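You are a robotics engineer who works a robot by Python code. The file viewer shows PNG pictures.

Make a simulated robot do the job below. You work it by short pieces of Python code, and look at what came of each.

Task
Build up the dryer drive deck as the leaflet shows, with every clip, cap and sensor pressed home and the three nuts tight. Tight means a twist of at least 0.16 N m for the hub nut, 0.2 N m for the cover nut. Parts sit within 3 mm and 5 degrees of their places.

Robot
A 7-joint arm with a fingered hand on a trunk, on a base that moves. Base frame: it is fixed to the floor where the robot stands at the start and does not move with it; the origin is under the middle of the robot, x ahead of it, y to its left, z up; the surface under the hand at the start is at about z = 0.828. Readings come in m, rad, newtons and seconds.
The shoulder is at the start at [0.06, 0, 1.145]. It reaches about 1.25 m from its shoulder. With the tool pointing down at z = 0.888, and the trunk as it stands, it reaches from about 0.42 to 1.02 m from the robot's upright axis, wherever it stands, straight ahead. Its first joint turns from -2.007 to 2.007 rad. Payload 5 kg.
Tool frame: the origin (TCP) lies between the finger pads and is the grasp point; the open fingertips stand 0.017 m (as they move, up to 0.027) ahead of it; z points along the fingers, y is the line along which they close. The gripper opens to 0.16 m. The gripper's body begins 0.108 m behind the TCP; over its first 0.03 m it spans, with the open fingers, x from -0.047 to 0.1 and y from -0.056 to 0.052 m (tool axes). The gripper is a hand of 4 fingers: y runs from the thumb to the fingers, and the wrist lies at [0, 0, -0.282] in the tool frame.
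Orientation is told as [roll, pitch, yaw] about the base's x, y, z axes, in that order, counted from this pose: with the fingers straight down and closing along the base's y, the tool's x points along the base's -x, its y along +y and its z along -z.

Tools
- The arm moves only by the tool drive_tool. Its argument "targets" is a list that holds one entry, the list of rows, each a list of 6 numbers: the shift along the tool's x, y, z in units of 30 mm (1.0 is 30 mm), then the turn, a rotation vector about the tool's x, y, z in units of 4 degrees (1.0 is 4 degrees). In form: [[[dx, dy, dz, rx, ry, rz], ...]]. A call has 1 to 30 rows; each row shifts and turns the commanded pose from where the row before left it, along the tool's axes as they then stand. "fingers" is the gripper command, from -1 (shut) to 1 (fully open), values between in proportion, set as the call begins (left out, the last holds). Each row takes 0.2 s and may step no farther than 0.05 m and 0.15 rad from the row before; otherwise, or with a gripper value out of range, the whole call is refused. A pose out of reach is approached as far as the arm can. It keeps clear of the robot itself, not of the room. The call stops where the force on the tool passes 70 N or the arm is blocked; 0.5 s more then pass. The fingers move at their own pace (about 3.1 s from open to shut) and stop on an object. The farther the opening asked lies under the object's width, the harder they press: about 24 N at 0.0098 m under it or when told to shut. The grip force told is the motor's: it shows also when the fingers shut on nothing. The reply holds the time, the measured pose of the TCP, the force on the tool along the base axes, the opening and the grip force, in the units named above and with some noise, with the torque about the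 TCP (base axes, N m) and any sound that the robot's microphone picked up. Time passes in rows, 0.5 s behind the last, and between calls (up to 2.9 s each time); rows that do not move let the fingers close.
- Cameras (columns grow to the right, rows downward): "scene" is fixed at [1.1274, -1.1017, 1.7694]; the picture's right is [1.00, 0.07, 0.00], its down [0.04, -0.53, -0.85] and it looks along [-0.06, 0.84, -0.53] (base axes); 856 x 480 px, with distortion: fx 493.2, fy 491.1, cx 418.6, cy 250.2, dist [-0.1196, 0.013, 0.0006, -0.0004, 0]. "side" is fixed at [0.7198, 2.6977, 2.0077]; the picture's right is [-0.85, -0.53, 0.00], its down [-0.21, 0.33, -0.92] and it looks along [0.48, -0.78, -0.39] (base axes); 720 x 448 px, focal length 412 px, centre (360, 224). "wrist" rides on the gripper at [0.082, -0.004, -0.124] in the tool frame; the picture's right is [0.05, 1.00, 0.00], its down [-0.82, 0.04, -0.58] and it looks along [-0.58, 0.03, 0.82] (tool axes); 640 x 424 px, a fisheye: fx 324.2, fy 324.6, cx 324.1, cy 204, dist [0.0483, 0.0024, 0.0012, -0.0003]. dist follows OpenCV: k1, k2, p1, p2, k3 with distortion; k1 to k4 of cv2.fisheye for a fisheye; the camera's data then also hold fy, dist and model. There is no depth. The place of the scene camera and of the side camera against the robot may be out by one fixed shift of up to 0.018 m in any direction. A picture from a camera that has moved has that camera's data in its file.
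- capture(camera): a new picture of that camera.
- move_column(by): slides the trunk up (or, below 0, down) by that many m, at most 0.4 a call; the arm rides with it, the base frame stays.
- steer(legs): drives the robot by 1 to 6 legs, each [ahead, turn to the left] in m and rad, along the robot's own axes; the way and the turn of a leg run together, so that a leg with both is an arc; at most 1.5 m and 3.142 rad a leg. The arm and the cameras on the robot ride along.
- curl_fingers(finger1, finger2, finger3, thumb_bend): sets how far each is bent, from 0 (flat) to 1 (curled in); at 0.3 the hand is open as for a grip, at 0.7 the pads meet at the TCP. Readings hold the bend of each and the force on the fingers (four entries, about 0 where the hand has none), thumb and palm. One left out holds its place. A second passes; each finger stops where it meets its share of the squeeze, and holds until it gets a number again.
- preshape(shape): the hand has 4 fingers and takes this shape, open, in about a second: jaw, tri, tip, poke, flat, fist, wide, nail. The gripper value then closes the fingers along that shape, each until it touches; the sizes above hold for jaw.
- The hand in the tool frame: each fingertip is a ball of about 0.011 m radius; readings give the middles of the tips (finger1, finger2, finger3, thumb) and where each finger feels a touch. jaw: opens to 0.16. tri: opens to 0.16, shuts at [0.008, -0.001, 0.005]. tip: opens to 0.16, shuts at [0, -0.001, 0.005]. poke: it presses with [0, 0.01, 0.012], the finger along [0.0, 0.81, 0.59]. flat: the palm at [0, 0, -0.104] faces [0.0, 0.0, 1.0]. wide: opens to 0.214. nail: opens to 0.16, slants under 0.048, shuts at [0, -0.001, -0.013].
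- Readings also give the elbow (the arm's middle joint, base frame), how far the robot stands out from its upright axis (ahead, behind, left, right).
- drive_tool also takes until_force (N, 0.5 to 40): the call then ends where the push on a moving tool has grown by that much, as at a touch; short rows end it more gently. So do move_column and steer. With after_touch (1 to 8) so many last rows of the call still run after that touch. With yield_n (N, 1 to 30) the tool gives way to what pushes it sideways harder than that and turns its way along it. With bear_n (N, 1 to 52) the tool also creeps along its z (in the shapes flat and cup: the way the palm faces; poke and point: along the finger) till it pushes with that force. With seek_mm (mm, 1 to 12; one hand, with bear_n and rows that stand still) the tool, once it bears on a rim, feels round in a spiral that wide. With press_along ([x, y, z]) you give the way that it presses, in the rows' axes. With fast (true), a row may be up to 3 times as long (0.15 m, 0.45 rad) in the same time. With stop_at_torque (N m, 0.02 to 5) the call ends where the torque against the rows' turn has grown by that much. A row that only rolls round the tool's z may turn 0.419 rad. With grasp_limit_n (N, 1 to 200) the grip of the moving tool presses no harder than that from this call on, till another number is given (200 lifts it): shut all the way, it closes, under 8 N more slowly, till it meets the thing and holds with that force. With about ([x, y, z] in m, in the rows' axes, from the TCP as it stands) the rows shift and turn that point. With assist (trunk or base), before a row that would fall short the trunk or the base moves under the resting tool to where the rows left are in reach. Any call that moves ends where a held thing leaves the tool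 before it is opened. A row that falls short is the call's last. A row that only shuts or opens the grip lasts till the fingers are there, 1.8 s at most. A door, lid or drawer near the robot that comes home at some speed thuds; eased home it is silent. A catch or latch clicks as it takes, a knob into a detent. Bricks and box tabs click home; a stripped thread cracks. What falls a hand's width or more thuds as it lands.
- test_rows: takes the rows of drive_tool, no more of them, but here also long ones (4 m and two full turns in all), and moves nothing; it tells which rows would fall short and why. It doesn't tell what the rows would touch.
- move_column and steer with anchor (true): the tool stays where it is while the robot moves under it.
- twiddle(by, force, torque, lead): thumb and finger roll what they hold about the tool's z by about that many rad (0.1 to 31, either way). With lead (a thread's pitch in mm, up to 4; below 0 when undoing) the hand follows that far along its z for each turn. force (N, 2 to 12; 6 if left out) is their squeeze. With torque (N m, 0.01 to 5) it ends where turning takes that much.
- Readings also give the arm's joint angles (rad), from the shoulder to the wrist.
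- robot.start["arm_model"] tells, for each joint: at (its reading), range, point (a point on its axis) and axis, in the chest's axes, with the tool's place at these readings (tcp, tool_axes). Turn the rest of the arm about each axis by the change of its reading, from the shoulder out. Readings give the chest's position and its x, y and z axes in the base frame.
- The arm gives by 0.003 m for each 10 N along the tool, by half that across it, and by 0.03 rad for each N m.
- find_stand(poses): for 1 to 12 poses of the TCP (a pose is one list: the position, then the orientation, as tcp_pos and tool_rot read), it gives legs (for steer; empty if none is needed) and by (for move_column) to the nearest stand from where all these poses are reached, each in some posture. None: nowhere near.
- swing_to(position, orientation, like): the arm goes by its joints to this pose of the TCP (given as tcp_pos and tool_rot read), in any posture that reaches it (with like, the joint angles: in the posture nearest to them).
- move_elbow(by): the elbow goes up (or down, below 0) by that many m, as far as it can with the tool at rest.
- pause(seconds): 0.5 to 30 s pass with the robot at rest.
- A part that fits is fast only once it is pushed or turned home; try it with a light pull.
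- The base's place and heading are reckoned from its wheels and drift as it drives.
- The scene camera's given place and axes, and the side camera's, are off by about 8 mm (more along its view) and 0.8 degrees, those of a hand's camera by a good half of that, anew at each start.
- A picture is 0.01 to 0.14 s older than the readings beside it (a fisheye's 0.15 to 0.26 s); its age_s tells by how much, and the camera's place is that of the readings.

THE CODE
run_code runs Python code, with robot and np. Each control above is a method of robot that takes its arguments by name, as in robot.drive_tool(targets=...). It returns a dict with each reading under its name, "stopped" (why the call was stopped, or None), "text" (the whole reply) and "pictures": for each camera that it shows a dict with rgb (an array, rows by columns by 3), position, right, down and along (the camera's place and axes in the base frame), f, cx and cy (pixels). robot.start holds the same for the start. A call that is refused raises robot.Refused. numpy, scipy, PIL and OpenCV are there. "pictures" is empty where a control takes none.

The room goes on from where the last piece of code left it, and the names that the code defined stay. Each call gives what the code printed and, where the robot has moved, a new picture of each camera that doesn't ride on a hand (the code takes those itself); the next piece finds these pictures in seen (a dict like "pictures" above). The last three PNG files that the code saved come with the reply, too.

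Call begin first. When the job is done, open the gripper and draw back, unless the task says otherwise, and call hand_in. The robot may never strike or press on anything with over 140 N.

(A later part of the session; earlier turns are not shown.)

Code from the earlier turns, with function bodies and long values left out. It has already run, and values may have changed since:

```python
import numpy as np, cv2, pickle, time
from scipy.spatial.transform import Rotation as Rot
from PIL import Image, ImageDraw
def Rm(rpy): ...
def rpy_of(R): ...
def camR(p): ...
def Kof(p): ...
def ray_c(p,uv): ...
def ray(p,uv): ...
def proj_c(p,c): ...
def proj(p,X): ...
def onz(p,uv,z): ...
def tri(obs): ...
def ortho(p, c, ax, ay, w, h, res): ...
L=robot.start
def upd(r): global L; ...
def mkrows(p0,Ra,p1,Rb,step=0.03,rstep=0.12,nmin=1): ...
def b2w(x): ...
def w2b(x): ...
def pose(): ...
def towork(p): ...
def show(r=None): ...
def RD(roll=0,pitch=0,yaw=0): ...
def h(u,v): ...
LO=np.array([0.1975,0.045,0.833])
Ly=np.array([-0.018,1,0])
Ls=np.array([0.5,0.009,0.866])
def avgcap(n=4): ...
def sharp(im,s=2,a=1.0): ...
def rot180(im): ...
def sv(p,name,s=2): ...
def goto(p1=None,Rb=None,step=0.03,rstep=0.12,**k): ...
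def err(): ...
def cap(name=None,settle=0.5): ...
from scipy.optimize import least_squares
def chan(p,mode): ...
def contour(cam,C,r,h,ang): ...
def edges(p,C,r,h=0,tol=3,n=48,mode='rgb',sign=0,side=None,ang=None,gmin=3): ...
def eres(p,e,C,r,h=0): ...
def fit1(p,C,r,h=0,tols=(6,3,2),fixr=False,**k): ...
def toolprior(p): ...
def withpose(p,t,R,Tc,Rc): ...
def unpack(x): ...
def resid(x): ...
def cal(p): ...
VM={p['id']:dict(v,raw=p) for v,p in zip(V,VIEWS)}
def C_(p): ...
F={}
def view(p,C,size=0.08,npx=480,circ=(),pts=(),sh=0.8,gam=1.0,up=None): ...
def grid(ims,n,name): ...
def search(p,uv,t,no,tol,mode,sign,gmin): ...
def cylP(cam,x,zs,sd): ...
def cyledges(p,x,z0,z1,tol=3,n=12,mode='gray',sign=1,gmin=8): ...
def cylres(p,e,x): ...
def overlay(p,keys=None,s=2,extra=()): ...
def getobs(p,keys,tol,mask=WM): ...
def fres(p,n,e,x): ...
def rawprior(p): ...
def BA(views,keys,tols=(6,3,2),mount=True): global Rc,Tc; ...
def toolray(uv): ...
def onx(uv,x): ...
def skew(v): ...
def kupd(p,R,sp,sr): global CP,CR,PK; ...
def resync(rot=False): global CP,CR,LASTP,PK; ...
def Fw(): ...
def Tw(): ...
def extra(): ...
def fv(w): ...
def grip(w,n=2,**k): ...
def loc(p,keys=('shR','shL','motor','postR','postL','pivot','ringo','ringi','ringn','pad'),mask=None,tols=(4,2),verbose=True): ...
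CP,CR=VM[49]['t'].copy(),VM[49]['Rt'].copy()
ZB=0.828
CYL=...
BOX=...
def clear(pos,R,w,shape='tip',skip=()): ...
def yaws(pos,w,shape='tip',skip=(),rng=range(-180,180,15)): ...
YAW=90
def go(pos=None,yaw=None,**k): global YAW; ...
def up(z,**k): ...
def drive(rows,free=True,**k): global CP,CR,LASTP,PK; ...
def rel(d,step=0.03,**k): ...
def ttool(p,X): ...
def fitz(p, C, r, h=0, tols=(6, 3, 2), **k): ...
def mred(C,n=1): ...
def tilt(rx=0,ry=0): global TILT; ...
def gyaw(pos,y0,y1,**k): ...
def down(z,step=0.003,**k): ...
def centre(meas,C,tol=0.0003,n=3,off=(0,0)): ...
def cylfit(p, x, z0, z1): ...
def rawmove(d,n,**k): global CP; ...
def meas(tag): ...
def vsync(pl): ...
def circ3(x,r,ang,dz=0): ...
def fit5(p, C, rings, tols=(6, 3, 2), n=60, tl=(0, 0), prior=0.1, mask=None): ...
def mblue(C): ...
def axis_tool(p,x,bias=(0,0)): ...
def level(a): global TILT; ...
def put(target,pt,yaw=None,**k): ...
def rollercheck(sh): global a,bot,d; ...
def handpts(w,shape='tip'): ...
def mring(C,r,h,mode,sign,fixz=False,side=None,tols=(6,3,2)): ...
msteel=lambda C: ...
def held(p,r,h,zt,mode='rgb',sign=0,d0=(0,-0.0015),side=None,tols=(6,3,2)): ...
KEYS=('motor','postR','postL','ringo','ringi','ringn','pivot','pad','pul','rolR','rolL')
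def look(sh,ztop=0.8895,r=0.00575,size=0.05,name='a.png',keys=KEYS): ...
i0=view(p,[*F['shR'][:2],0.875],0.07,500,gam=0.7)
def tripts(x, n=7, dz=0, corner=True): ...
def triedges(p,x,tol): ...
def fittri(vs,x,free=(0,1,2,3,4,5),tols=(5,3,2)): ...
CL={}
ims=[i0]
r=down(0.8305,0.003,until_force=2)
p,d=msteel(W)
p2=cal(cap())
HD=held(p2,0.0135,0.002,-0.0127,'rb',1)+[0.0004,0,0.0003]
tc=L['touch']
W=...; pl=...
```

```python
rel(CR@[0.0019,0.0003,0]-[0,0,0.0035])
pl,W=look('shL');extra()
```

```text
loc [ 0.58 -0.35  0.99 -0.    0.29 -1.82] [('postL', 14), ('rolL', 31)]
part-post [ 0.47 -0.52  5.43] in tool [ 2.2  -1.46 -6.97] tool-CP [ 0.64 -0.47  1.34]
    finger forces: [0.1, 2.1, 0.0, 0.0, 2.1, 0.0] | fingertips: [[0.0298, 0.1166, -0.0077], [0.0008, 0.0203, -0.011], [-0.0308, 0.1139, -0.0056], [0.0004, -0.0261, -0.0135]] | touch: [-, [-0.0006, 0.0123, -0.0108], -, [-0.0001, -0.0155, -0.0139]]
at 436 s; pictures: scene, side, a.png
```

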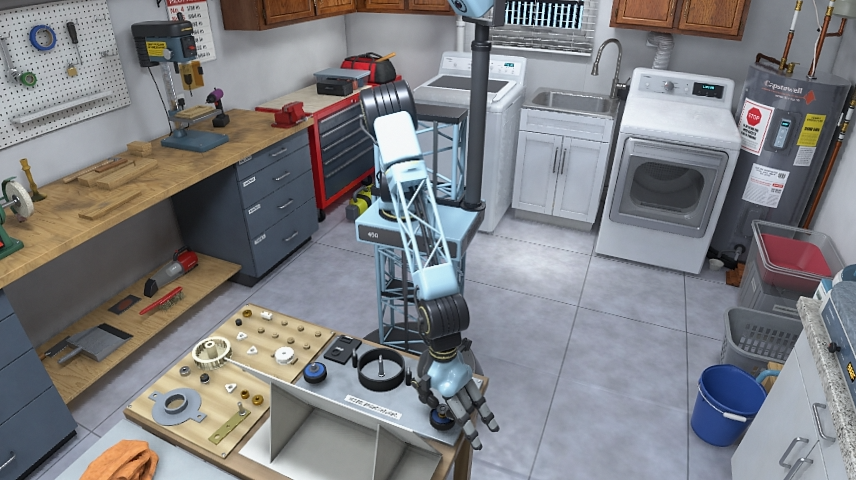

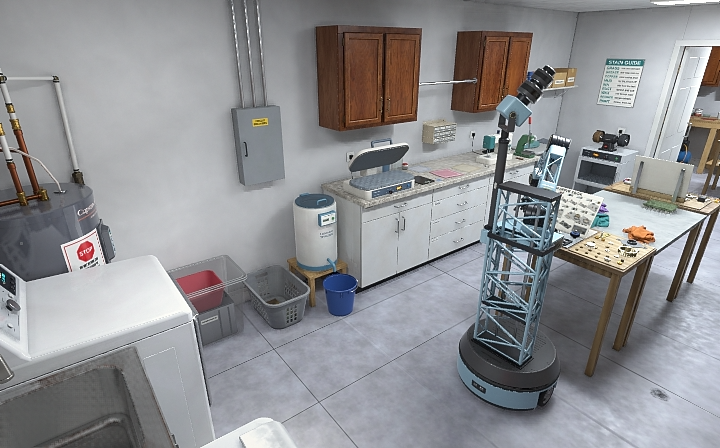

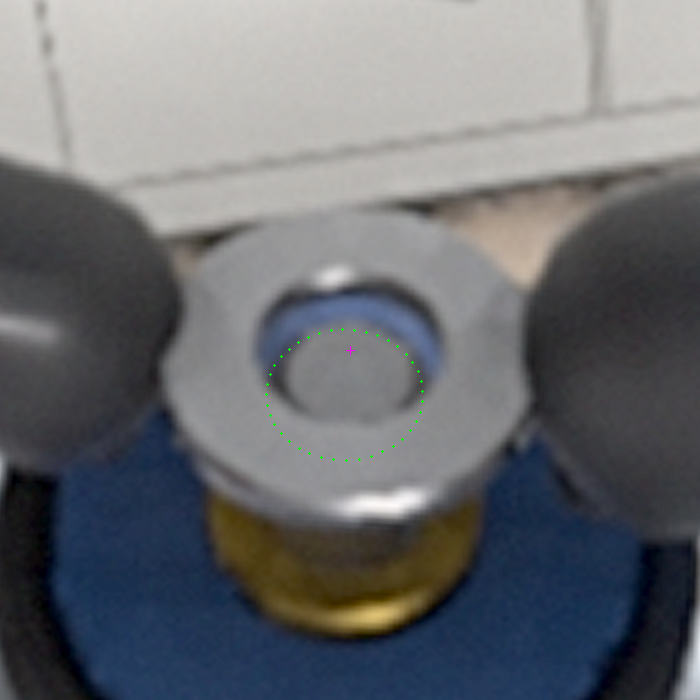

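```python
rel(CR@[0.0004,0.0,0]-[0,0,0.0005])
r=rel([0,0,-0.0095],step=0.001,until_force=2);show();extra()
pl,W=look('shL')
```

```text
t 439.0 pos [0.1318 0.4331 0.8721] rpy [  1.8  -0.2 -15.2] F [-0.3 -2.2 -0.2] T [ 0.02  0.02 -0.01] w 0.0224 g 2.3 stop None
    finger forces: [0.1, 1.9, 0.0, 0.1, 2.7, 0.0] | fingertips: [[0.0298, 0.1166, -0.0077], [0.0008, 0.0203, -0.011], [-0.0308, 0.1139, -0.0056], [0.0004, -0.0261, -0.0135]] | touch: [-, [0.0004, 0.0116, -0.011], -, [-0.0005, -0.0153, -0.0127]]
loc [ 0.42  0.34  0.2   0.07  0.63 -1.41] [('postL', 12), ('rolL', 32)]
part-post [-0.25  0.49 -4.51] in tool [  1.21  -1.93 -16.92] tool-CP [0.31 0.59 1.09]
at 440 s; pictures: scene, side, a.png
```

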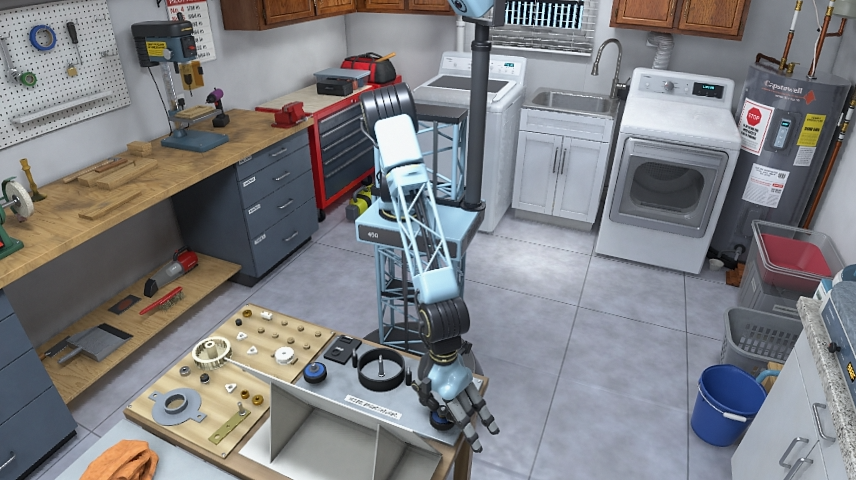

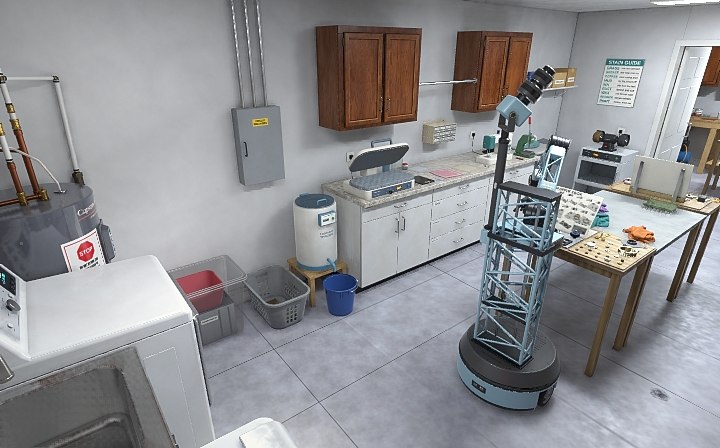

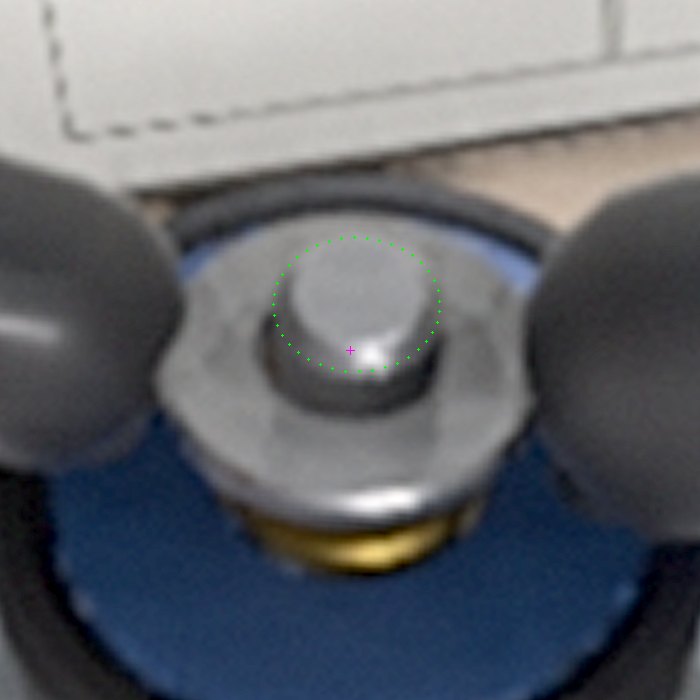

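```python
rel([0,0,-0.002],step=0.001,until_force=2)
grip(0.036,4);up(0.92,step=0.02)
p=loc(cal(cap()),keys=KEYS);Image.fromarray(view(p,[*F['shL'][:2],0.875],0.07,500,gam=0.7)).save('a.png')
tilt(0);up(0.95);go([0.16,0.1,0.95],0);upd(robot.preshape(shape='wide'))
go([0.185,0.10,0.93]);goto([0.178,0.10,0.915],RD(0,5,0))
p=cal(avgcap(6))
im=ortho(p,LO+Ly*0.057+Ls*0.045+[0.005,0,-0.003],-Ly,-Ls,0.11,0.07,0.00008)
Image.fromarray(sharp(im,7,1.5)).save('b.png')
go([0.16,0.1,0.95],0)
```

```text
STOP stopped in row 3: the force on the tool changed by as much as was asked; the commanded pose now lies on the row's line, as far along as the tool got
loc [ 0.43  0.64 -0.35 -0.75  0.17 -0.45] [('motor', 18), ('postL', 16), ('ringi', 8), ('ringn', 12), ('rolL', 48)]
at 457 s; pictures: scene, side, a.png, b.png
```

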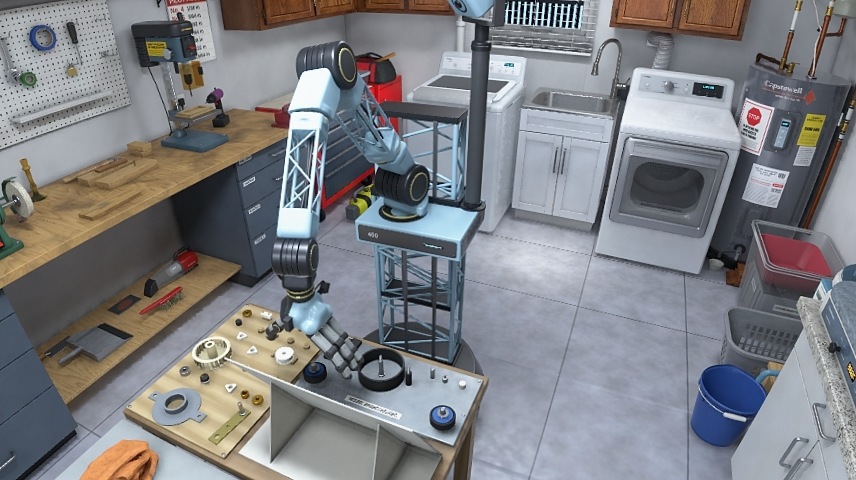

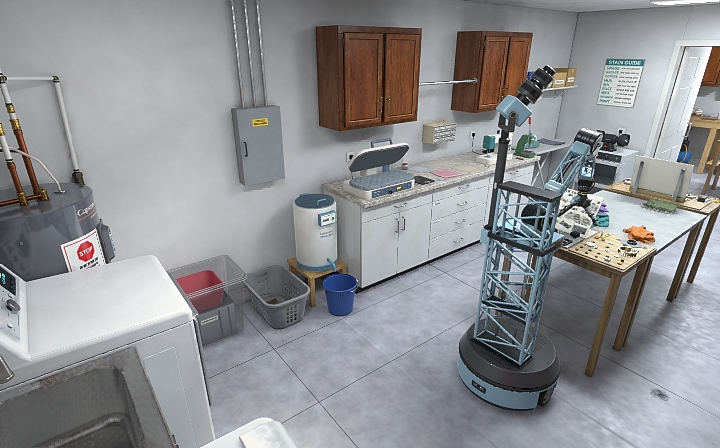

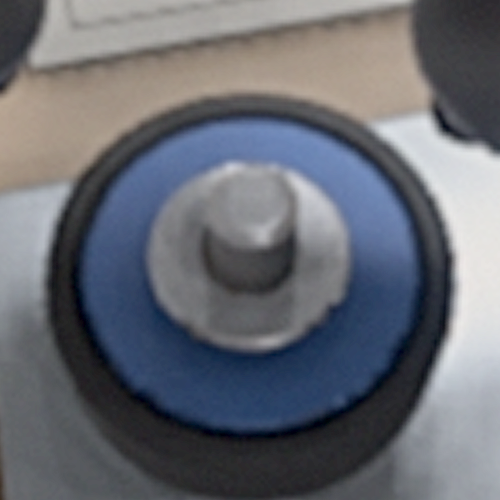

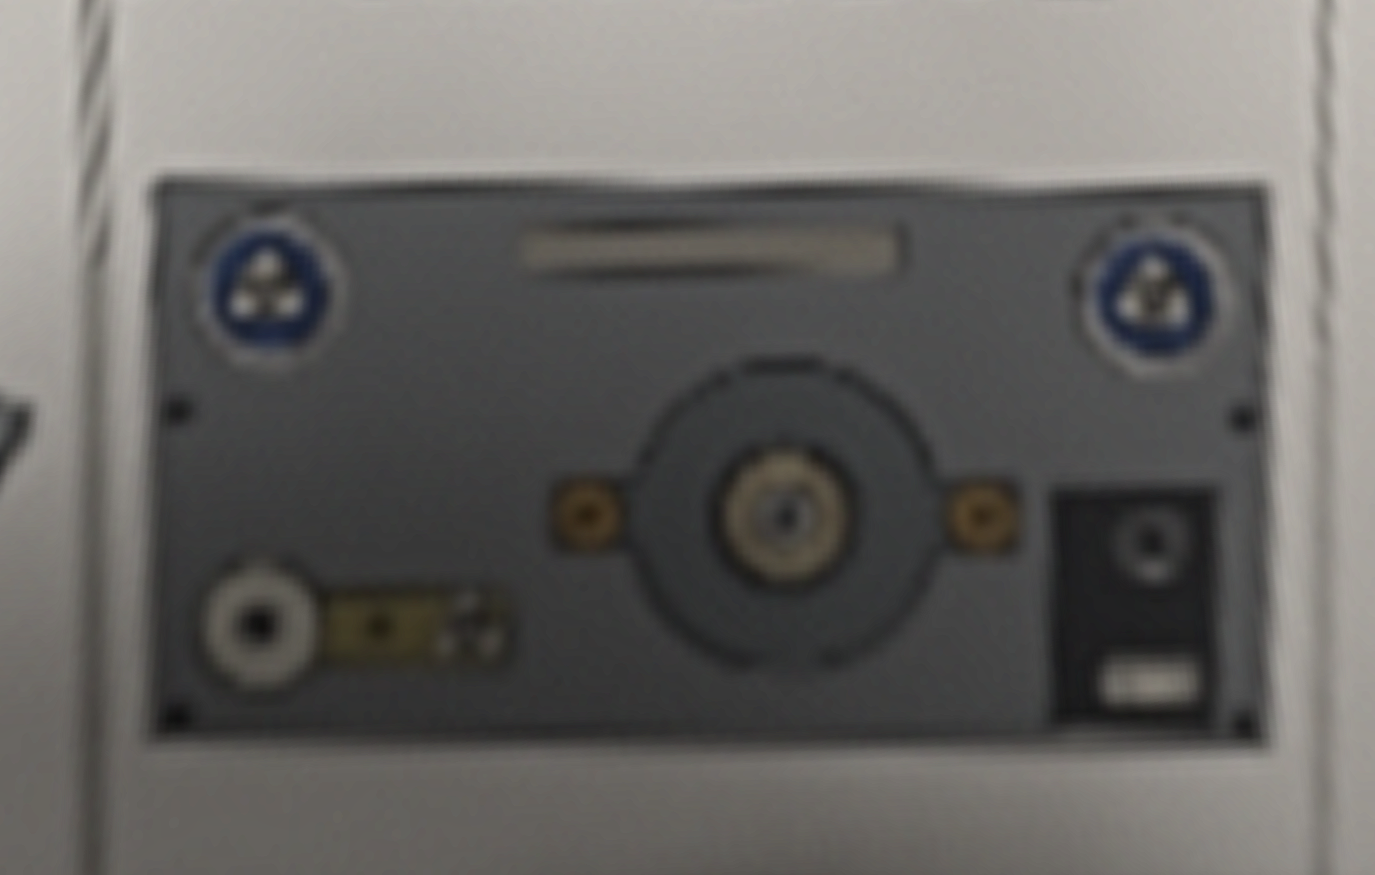

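```python
def cskip(n): return [n,n+'0',n+'1',n+'2']
for n,x in CL.items():
    th=np.degrees(x[3])
    for side,o in(('thumb',90),('finger',-90)):
        print(n,side,end=' ');yaws([*x[:2],0.8275],0.036,'nail',skip=cskip(n),rng=[round((th+o+k*120+180)%360-180,1) for k in range(3)])
for n in('shR','shL'):
    print(n);yaws([*F[n][:2],0.872],0.03,'nail',skip=[n,'rolR','rolL'],rng=[-149,-89,-29,31,91,151])
```

```text
clipA thumb 81.3:-16(wheel) -158.7:7(wheel) -38.7:-6(cap)
clipA finger -98.7:-12(wheel) 21.3:-3(peg8) 141.3:-11(nutB)
clipB thumb -177.3:-12(wheel) -57.3:-7(clipC2) 62.7:-11(peg5)
clipB finger 2.7:-11(pul) 122.7:-5(peg6) -117.3:-12(wheel)
clipC thumb 4.6:-5(nutA) 124.6:-12(wheel) -115.4:-11(cover)
clipC finger -175.4:-12(wheel) -55.4:-7(armstud) 64.6:-11(peg7)
shR
-149:17 -89:-12(leaflet) -29:-12(leaflet) 31:-6(postR) 91:14 151:10
shL
-149:-12(leaflet) -89:-12(leaflet) -29:22 31:29 91:17 151:16
at 457 s; pictures: none, as the robot has not moved
```

```python
def drawmap(c,size,hands=(),npx=500,title=''):
    im=np.full((npx,npx,3),255,np.uint8);s=npx/size
    px=lambda x,y:(int(npx/2-(y-c[1])*s),int(npx/2-(x-c[0])*s))
    cv2.rectangle(im,px(-0.04,-0.295),px(0.425,0.02),(220,190,150),1)
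    for n,(x,y,r,z) in CYL.items():
        cv2.circle(im,px(x,y),int(r*s),(150,150,150) if n.startswith('peg') else (0,0,200),1);
        if n[-1] not in '012' or n.startswith('peg'): cv2.putText(im,n,px(x,y),0,0.33,(0,0,0))
    for n,(x0,x1,y0,y1,z) in BOX.items(): cv2.rectangle(im,px(x0,y0),px(x1,y1),(0,0,200),1)
    for pos,R,w,sh,zb in hands:
        H=handpts(w,sh);X=H[:,:3]@R.T+pos
        for x,r in zip(X,H[:,3]):
            hgt=x[2]-r-zb
            if hgt<0.035: cv2.circle(im,px(x[0],x[1]),int(r*s),(255,0,0) if hgt<0.007 else ((255,160,0) if hgt<0.015 else (0,200,0)),1)
    cv2.putText(im,title,(5,15),0,0.5,(0,0,0));return im
ims=[]
for n,ys in(('clipA',(-158.7,-38.7,21.3)),('clipB',(-57.3,62.7,122.7)),('clipC',(4.6,-55.4,64.6))):
    for y in ys: ims.append(drawmap(F[n],0.32,[(np.r_[F[n][:2],0.8275],RD(0,0,y),0.034,'nail',ZB)],title=f'{n} {y}'))
grid(ims,3,'a.png')
```

```text
at 457 s; pictures: a.png
```

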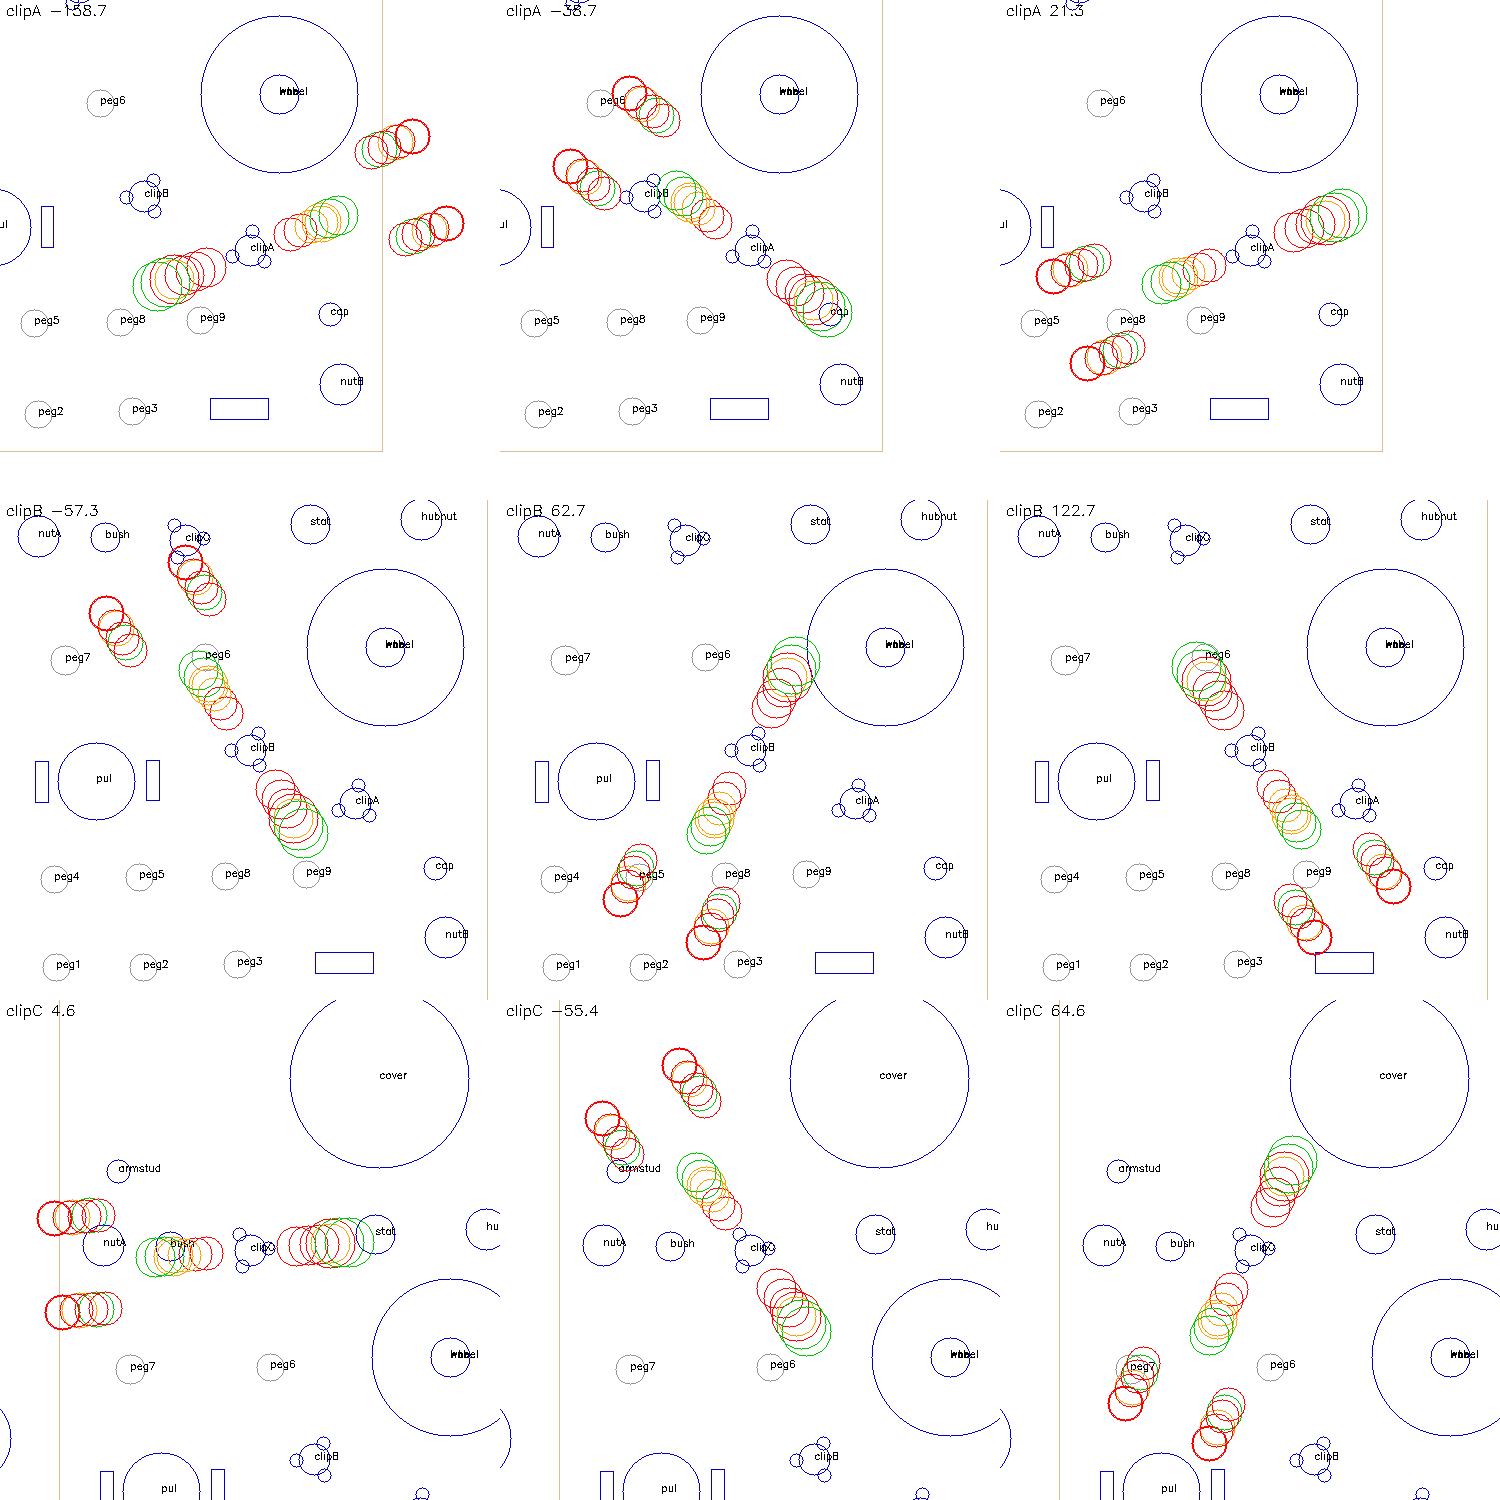

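```python
def mclip(n,x0=None):
    p=cal(cap());x,m,k=fittri([p],CL[n] if x0 is None else x0,free=(0,1,3));d=ttool(p,x[:3]);p['fit']=x
    ya=np.degrees(np.arctan2(p['Rt'][1,1],p['Rt'][0,1]));p['dth']=(np.degrees(x[3])-ya+30)%60-30
    print('clip in tool',(d*1000).round(2),'dth',round(p['dth'],1),'world',x[:3],round(m,2),k);return p,d
go([0.08,-0.1,0.97],0);upd(robot.preshape(shape='nail'));grip(0.036,8)
tilt(-0.7);n='clipA';OFF=(0,0.0015)
put(F[n]+[0,0,0.12],np.array([*OFF,-0.008]),-158.7);put(F[n]+[0,0,0.025],np.array([*OFF,-0.008]))
p,d=centre(lambda C:mclip(n),None,tol=0.0005,off=OFF,n=2)
r=down(0.8315,0.003,until_force=2.5);assert not r['stopped']
p,d=centre(lambda C:mclip(n),None,tol=0.0004,off=OFF)
down(0.822,0.001,until_force=3);show();extra()
p,d=mclip(n);extra();sv(p,'a.png')
```

```text
clip in tool [ 1.09  2.96 17.77] dth 1.1 world [ 0.0903 -0.212   0.8354] 0.08 18
clip in tool [-0.67  0.71 18.4 ] dth 0.8 world [ 0.0899 -0.2114  0.8354] 0.06 18
clip in tool [-0.14  0.59 -4.14] dth 1.0 world [ 0.0896 -0.211   0.8354] 0.03 16
clip in tool [-0.16  0.6  -4.14] dth 1.2 world [ 0.0893 -0.2106  0.8354] 0.04 16
clip in tool [ 0.94  2.15 -4.21] dth 0.9 world [ 0.0897 -0.2106  0.8354] 0.05 16
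STOP stopped in row 9: the force on the tool changed by as much as was asked; the commanded pose now lies on the row's line, as far along as the tool got
t 482.4 pos [ 0.0883 -0.2094  0.8267] rpy [   0.7    0.1 -158.6] F [0.2 0.6 1.4] T [0.08 0.01 0.03] w 0.0357 g 0.0 stop stopped in row 9: the force on the tool changed by as much as was asked; the commanded pose now lies on the row's line, as far along as the tool got
    finger forces: [0.0, 0.4, 0.0, 0.1, 2.1, 0.1] | fingertips: [[0.0301, 0.1217, -0.0133], [0.0001, 0.0282, -0.0122], [-0.0305, 0.1249, -0.0151], [-0.0005, -0.0299, -0.0137]] | touch: [-, [-0.003, 0.0216, -0.0005], -, [-0.0009, -0.03, -0.0012]] | stopped in row 9: the force on the tool changed by as much as was asked; the commanded pose now lies on the row's line, as far along as the tool got
clip in tool [ 0.16  1.66 -8.5 ] dth 0.9 world [ 0.0898 -0.2106  0.8354] 0.05 16
    finger forces: [0.0, 0.0, 0.0, 0.0, 3.0, 0.0] | fingertips: [[0.0301, 0.1217, -0.0133], [0.0006, 0.0282, -0.0115], [-0.0305, 0.1249, -0.0151], [-0.0005, -0.0299, -0.0137]] | touch: [-, -, -, [0.0, -0.0292, -0.0007]]
at 483 s; pictures: scene, side, a.png
```

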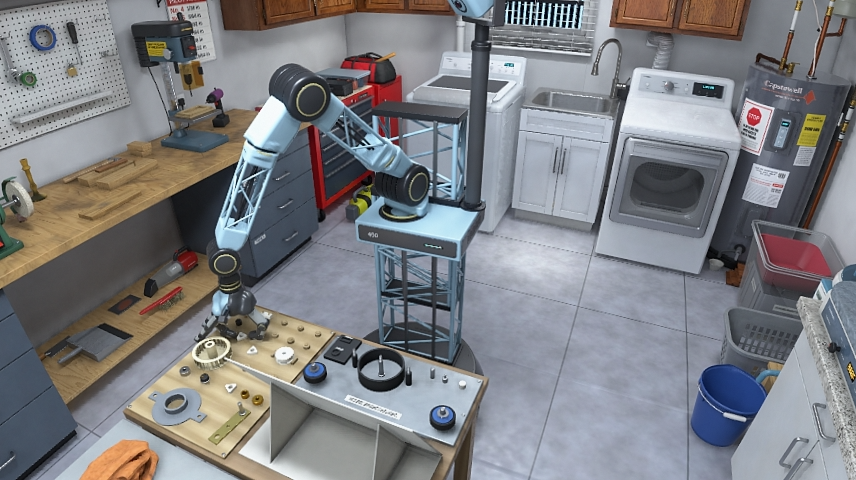

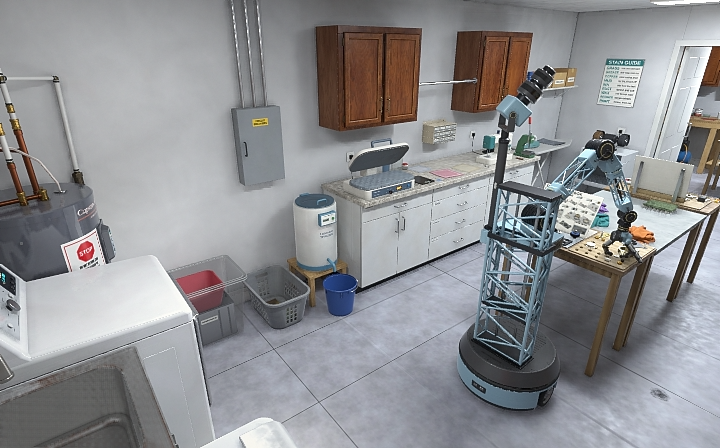

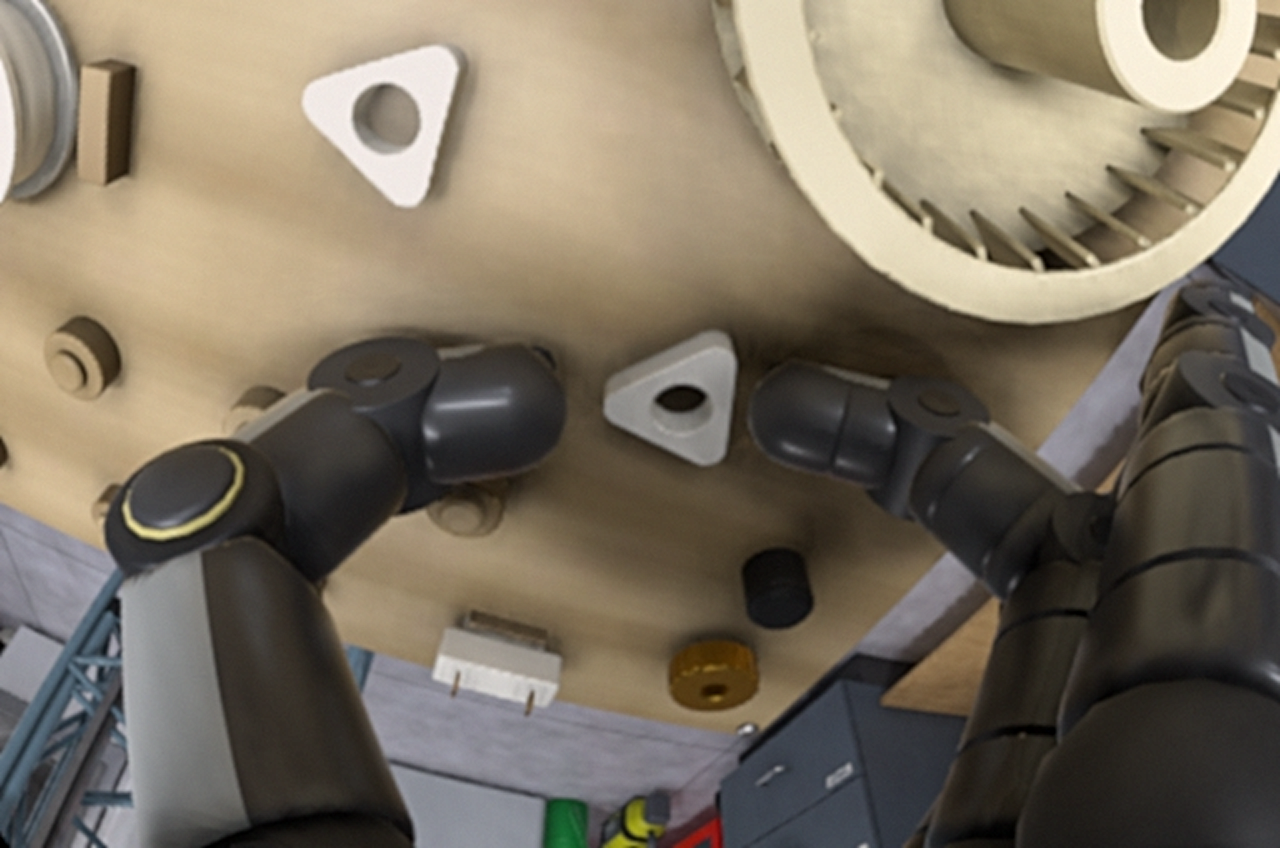

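```python
def trisil(p,x,tl=(0,0),hh=0.007):
    P,N=tripts(x);near=((p['position']-P)*N).sum(1)>0;P[near,2]-=hh
    Rr=Rot.from_rotvec([tl[0],tl[1],0]).as_matrix()
    return (P-x[:3])@Rr.T+x[:3],N@Rr.T
def fitsil(p,x,free=(0,1,3),tols=(7,4,2),mode='rb',sign=1,gmin=2):
    x=np.array(x,float);free=list(free)
    for tol in tols:
        P,N=trisil(p,x);uv=proj(p,P);t=proj(p,P+1e-4*np.c_[-N[:,1],N[:,0],0*N[:,0]])-uv;t/=np.linalg.norm(t,axis=1)[:,None]
        no=np.c_[t[:,1],-t[:,0]];no*=np.sign((no*(proj(p,P+1e-4*N)-uv)).sum(1))[:,None]
        pts,ok,g=search(p,uv,t,no,tol,mode,sign,gmin);dz=P[:,2]-x[2]
        def f(y):
            z=x.copy();z[free]=y;Q=tripts(z)[0];Q[:,2]+=dz;return ((proj(p,Q)-pts)*no).sum(1)[ok]
        s=least_squares(f,x[free],loss='cauchy',f_scale=0.5,x_scale=np.array([1e-3,1e-3,1e-3,0.05,1e-3,1e-3])[free]);x[free]=s.x
    return x,np.median(abs(s.fun)),len(s.fun)
x,m,k=fitsil(p,CL[n]);print(ttool(p,x[:3])*1000,np.degrees(x[3]),m,k)
grid([view(p,x[:3],0.05,600,pts=tripts(z)[0]) for z in(p['fit'],x)],2,'a.png')
```

```text
[-1.8401  5.1925 -8.4621] -6.322560752450479 0.4638656150737611 28
at 483 s; pictures: a.png
```

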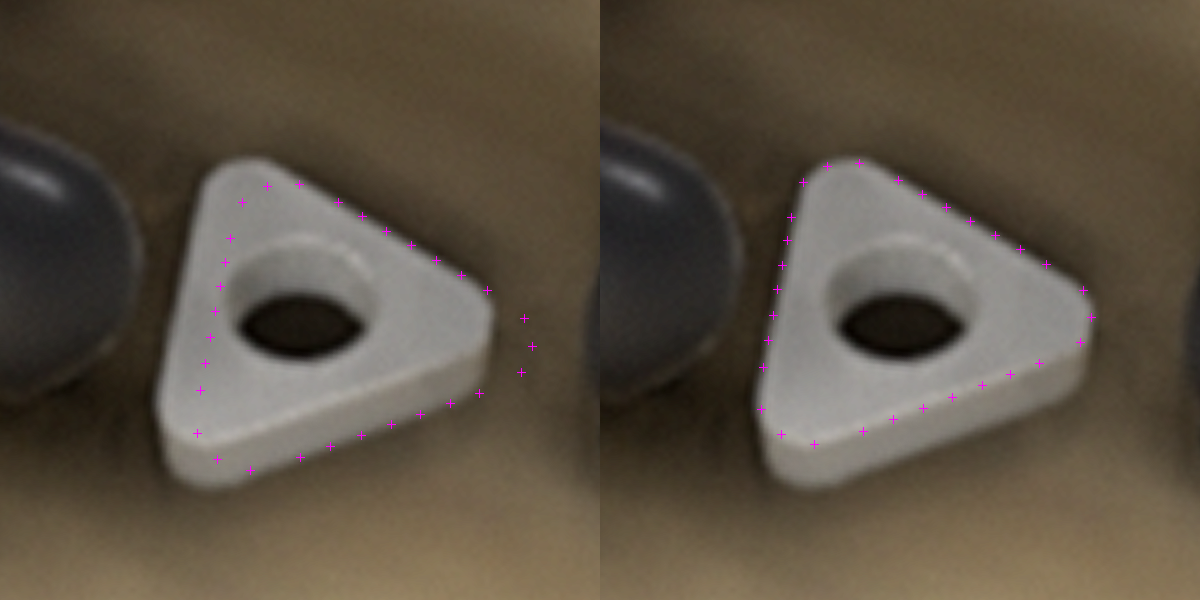

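```python
CL[n]=x
def mclip(n,x0=None):
    p=cal(cap());x,m,k=fitsil(p,CL[n] if x0 is None else x0,mode='blue',sign=-1,gmin=4);d=ttool(p,x[:3]);p['fit']=x
    ya=np.degrees(np.arctan2(p['Rt'][1,1],p['Rt'][0,1]));p['dth']=(np.degrees(x[3])-ya+30)%60-30
    print('clip in tool',(d*1000).round(2),'dth',round(p['dth'],1),'world',x[:3],round(m,2),k);return p,d
rel([0,0,0.004]);p,d=mclip(n);tilt(0)
go(None,YAW+p['dth'])
p,d=centre(lambda C:mclip(n),None,tol=0.0004,off=OFF,n=4)
down(0.822,0.001,until_force=3);show();extra()
p,d=mclip(n);extra()
r=drive([[0]*6]*8,fingers=-1,grasp_limit_n=5,bear_n=3);show();extra()
p0,d=mclip(n)
rel([0,0,0.008],step=0.004);show();extra()
p1=cal(cap());upd(robot.pause(seconds=4));extra();p2=cal(cap())
grid([view(q,q['t']+q['Rt']@[0,0,-0.008],0.05,500,gam=0.7) for q in(p0,p1,p2)],3,'b.png')
```

```text
clip in tool [-2.15  4.06 -5.24] dth 0.8 world [ 0.089  -0.214   0.8354] 0.16 30
clip in tool [-2.74  4.01 -4.78] dth 0.3 world [ 0.089  -0.214   0.8354] 0.06 30
clip in tool [ 0.38  2.27 -5.47] dth 0.3 world [ 0.089  -0.2143  0.8354] 0.17 30
clip in tool [-0.    1.16 -5.24] dth 0.3 world [ 0.0886 -0.2143  0.8354] 0.13 30
STOP stopped in row 6: the force on the tool changed by as much as was asked; the commanded pose now lies on the row's line, as far along as the tool got
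t 488.7 pos [ 0.0886 -0.2142  0.8275] rpy [   0.2    0.  -158.1] F [0.  0.2 1.6] T [-0.02 -0.01  0.  ] w 0.0362 g 0.1 stop stopped in row 6: the force on the tool changed by as much as was asked; the commanded pose now lies on the row's line, as far along as the tool got
    finger forces: [0.1, 0.7, 0.1, 0.0, 0.1, 0.0] | fingertips: [[0.0301, 0.1217, -0.0133], [0.0005, 0.028, -0.0117], [-0.0305, 0.1249, -0.0151], [0.0001, -0.0299, -0.0138]] | touch: [-, [-0.0001, 0.0227, -0.0014], -, -] | stopped in row 6: the force on the tool changed by as much as was asked; the commanded pose now lies on the row's line, as far along as the tool got
clip in tool [ 0.14  1.05 -8.28] dth 0.3 world [ 0.0891 -0.2145  0.8354] 0.24 30
    finger forces: [0.0, 0.3, 0.0, 0.0, 0.5, 0.1] | fingertips: [[0.0301, 0.1217, -0.0133], [-0.0002, 0.0274, -0.0121], [-0.0305, 0.1249, -0.0151], [0.0001, -0.0299, -0.0138]] | touch: [-, -, -, [0.0, -0.0299, -0.0013]]
t 491.5 pos [ 0.0892 -0.2151  0.827 ] rpy [   0.9    0.1 -158.3] F [-0.5 -2.8  4.7] T [-0.37 -0.22 -0.08] w 0.0192 g 5.1 stop None
    finger forces: [3.4, 3.9, 1.1, 0.0, 3.7, 0.0] | fingertips: [[0.0298, 0.1158, -0.0068], [0.0002, 0.0178, -0.0126], [-0.0305, 0.1027, 0.0011], [-0.0001, -0.0237, -0.0133]] | touch: [[0.0318, 0.1121, 0.0009], [0.0005, 0.01, -0.0094], [-0.0286, 0.0981, 0.007], [0.0, -0.0158, -0.0099]]
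clip in tool [-0.1   0.61 -8.45] dth -0.2 world [ 0.0889 -0.2145  0.8354] 0.12 24
t 493.1 pos [ 0.0884 -0.2124  0.8348] rpy [   0.2    0.  -158. ] F [-0.3  0.2  0. ] T [-0.04 -0.04  0.02] w 0.0191 g 5.1 stop None
    finger forces: [0.2, 3.8, 0.0, 0.1, 3.4, 0.0] | fingertips: [[0.0298, 0.111, -0.003], [0.0002, 0.0178, -0.0126], [-0.0295, 0.1009, 0.0012], [-0.0001, -0.0237, -0.0133]] | touch: [-, [0.0002, 0.0105, -0.0108], -, [0.0001, -0.015, -0.0086]]
    finger forces: [0.3, 3.7, 0.0, 0.0, 3.4, 0.0] | fingertips: [[0.0298, 0.111, -0.003], [0.0002, 0.0178, -0.0126], [-0.0295, 0.1009, 0.0012], [-0.0001, -0.0237, -0.0133]] | touch: [[0.0307, 0.1105, 0.0077], [-0.0008, 0.0104, -0.0103], -, [-0.0001, -0.0152, -0.0086]]
at 498 s; pictures: scene, side, b.png
```

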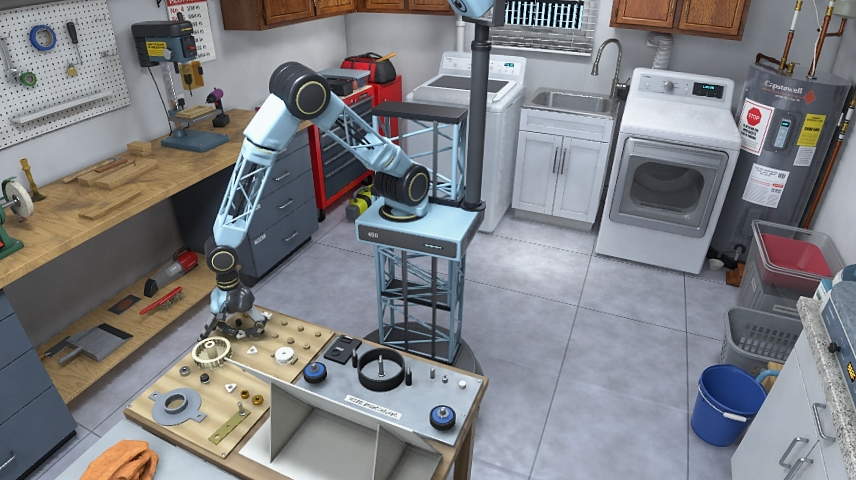

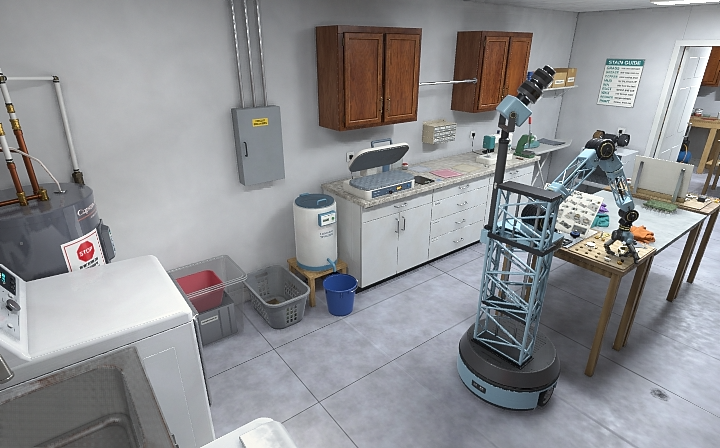

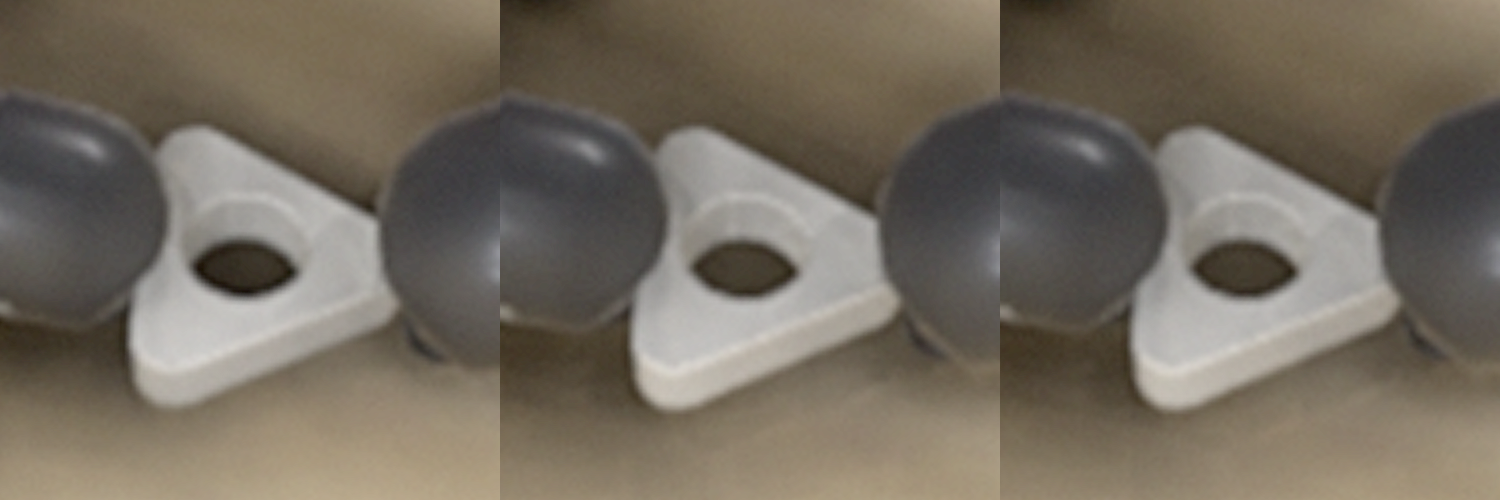

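```python
for k in cskip('clipA'): CYL.pop(k)
up(0.92,step=0.015)
def heldclip(p,zt=-0.0083,d0=(0,0.0006),th=-90):
    C=p['t']+p['Rt']@[d0[0],d0[1],zt];ya=np.arctan2(p['Rt'][1,1],p['Rt'][0,1])-np.pi/2
    x,m,k=fitsil(p,[*C,ya+np.radians(th),0.0103,0.0047],mode='blue',sign=-1,gmin=4,tols=(4,2));d=ttool(p,x[:3])
    print('held clip',(d*1000).round(2),'th',np.degrees(x[3]-ya).round(1),round(m,2),k);return d,np.degrees(x[3]-ya)
p=cal(cap());HD,th=heldclip(p)
put([*F['shR'][:2],0.925],HD,1.07-th-240,step=0.02);put([*F['shR'][:2],0.9015],HD,step=0.01)
pl,W=look('shR');extra();print(YAW)
```

```text
held clip [ 0.01  0.46 -8.3 ] th -89.9 0.17 24
loc [ 0.76  0.07 -0.17  1.14 -0.12 -2.61] [('motor', 24), ('ringo', 9), ('ringi', 20), ('ringn', 14), ('pul', 17), ('rolR', 30)]
part-post [ 1.03  0.39 11.99] in tool [-1.06  0.29  3.69] tool-CP [ 0.92  0.17 -0.27]
    finger forces: [0.1, 4.1, 0.0, 0.0, 3.9, 0.0] | fingertips: [[0.0293, 0.1103, -0.0029], [0.0003, 0.018, -0.012], [-0.0302, 0.1001, 0.0016], [0.0006, -0.0248, -0.0135]] | touch: [-, [-0.0004, 0.0104, -0.0086], -, [-0.0002, -0.0148, -0.0087]]
-148.99106182785076
at 505 s; pictures: scene, side, a.png
```

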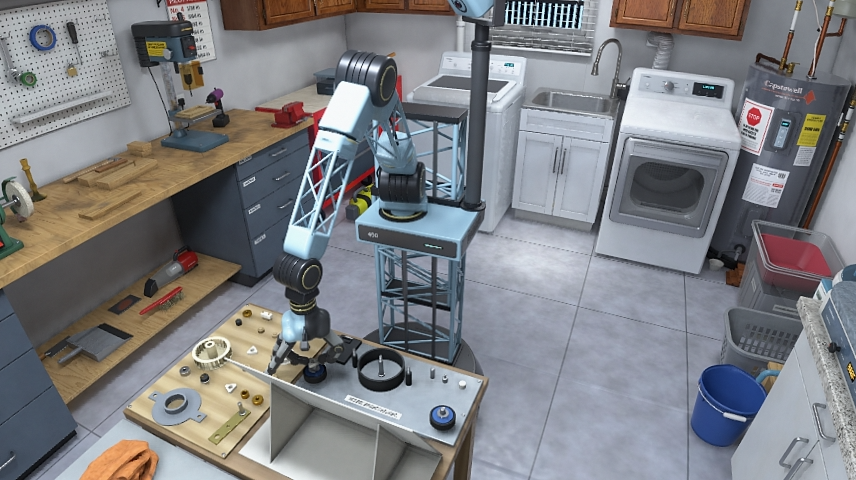

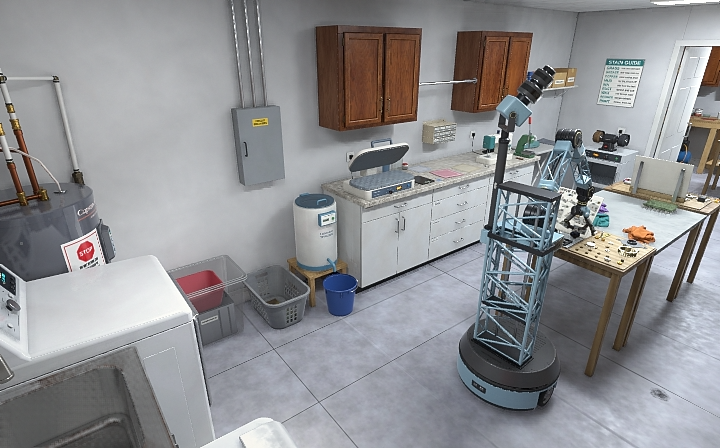

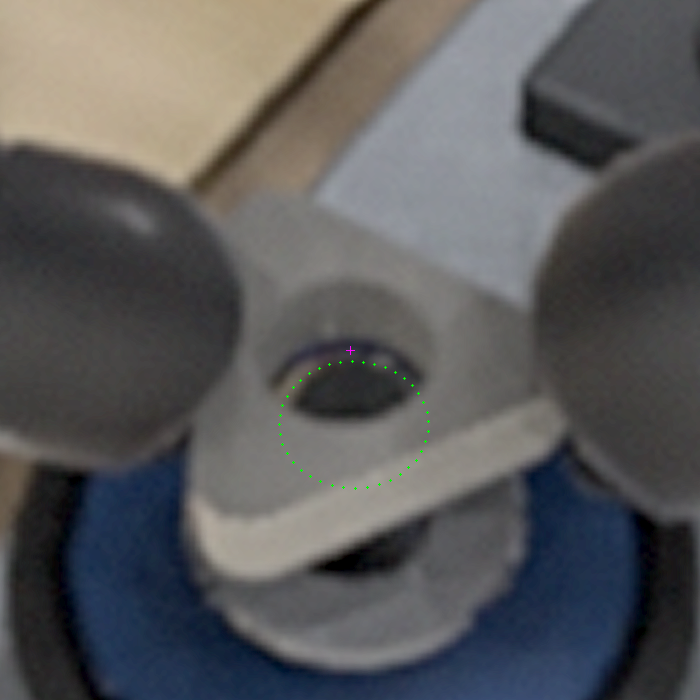

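```python
rel((F['shR']-W)*[1,1,0]*0.9-[0,0,0.002])
pl,W=look('shR')
e=(F['shR']-W)*[1,1,0]
if np.linalg.norm(e)>0.0004: rel(e*0.7-[0,0,0.0005]);pl,W=look('shR')
r=rel([0,0,-0.02],step=0.001,until_force=4);show();extra()
pl,W=look('shR',name='b.png');extra()
```

```text
loc [ 0.88 -0.04  0.15  0.99  0.01 -2.9 ] [('motor', 24), ('ringo', 9), ('ringi', 20), ('ringn', 14), ('pul', 17), ('rolR', 29)]
part-post [ 0.08 -0.01 10.72] in tool [-0.04  0.43  2.42] tool-CP [1.03 0.08 0.38]
STOP stopped in row 19: the force on the tool changed by as much as was asked; the commanded pose now lies on the row's line, as far along as the tool got
t 510.5 pos [0.1354 0.0818 0.8762] rpy [  -0.2   -0.1 -148.9] F [ 0.6 -0.6  1. ] T [ 0.03 -0.02  0.01] w 0.0192 g 5.4 stop stopped in row 19: the force on the tool changed by as much as was asked; the commanded pose now lies on the row's line, as far along as the tool got
    finger forces: [0.1, 5.2, 0.1, 0.0, 4.6, 0.0] | fingertips: [[0.0293, 0.1103, -0.0029], [0.0003, 0.018, -0.012], [-0.0302, 0.1001, 0.0016], [0.0006, -0.0248, -0.0135]] | touch: [-, [-0.0001, 0.0097, -0.0107], -, [0.0002, -0.0144, -0.0088]] | heard: snap | stopped in row 19: the force on the tool changed by as much as was asked; the commanded pose now lies on the row's line, as far along as the tool got
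loc [ 0.5  -0.06  0.26  0.25  0.44 -2.57] [('motor', 22), ('ringo', 8), ('ringi', 21), ('ringn', 13), ('pul', 19), ('rolR', 24)]
part-post [-0.22 -0.32 -4.11] in tool [  0.35   0.29 -12.41] tool-CP [ 0.72 -0.23  0.43]
    finger forces: [0.0, 5.3, 0.1, 0.0, 4.4, 0.1] | fingertips: [[0.0293, 0.1103, -0.0029], [0.0003, 0.018, -0.012], [-0.0302, 0.1001, 0.0016], [0.0006, -0.0248, -0.0135]] | touch: [-, [-0.0001, 0.0105, -0.0098], -, [-0.0004, -0.0145, -0.009]]
at 511 s; pictures: scene, side, a.png, b.png
```

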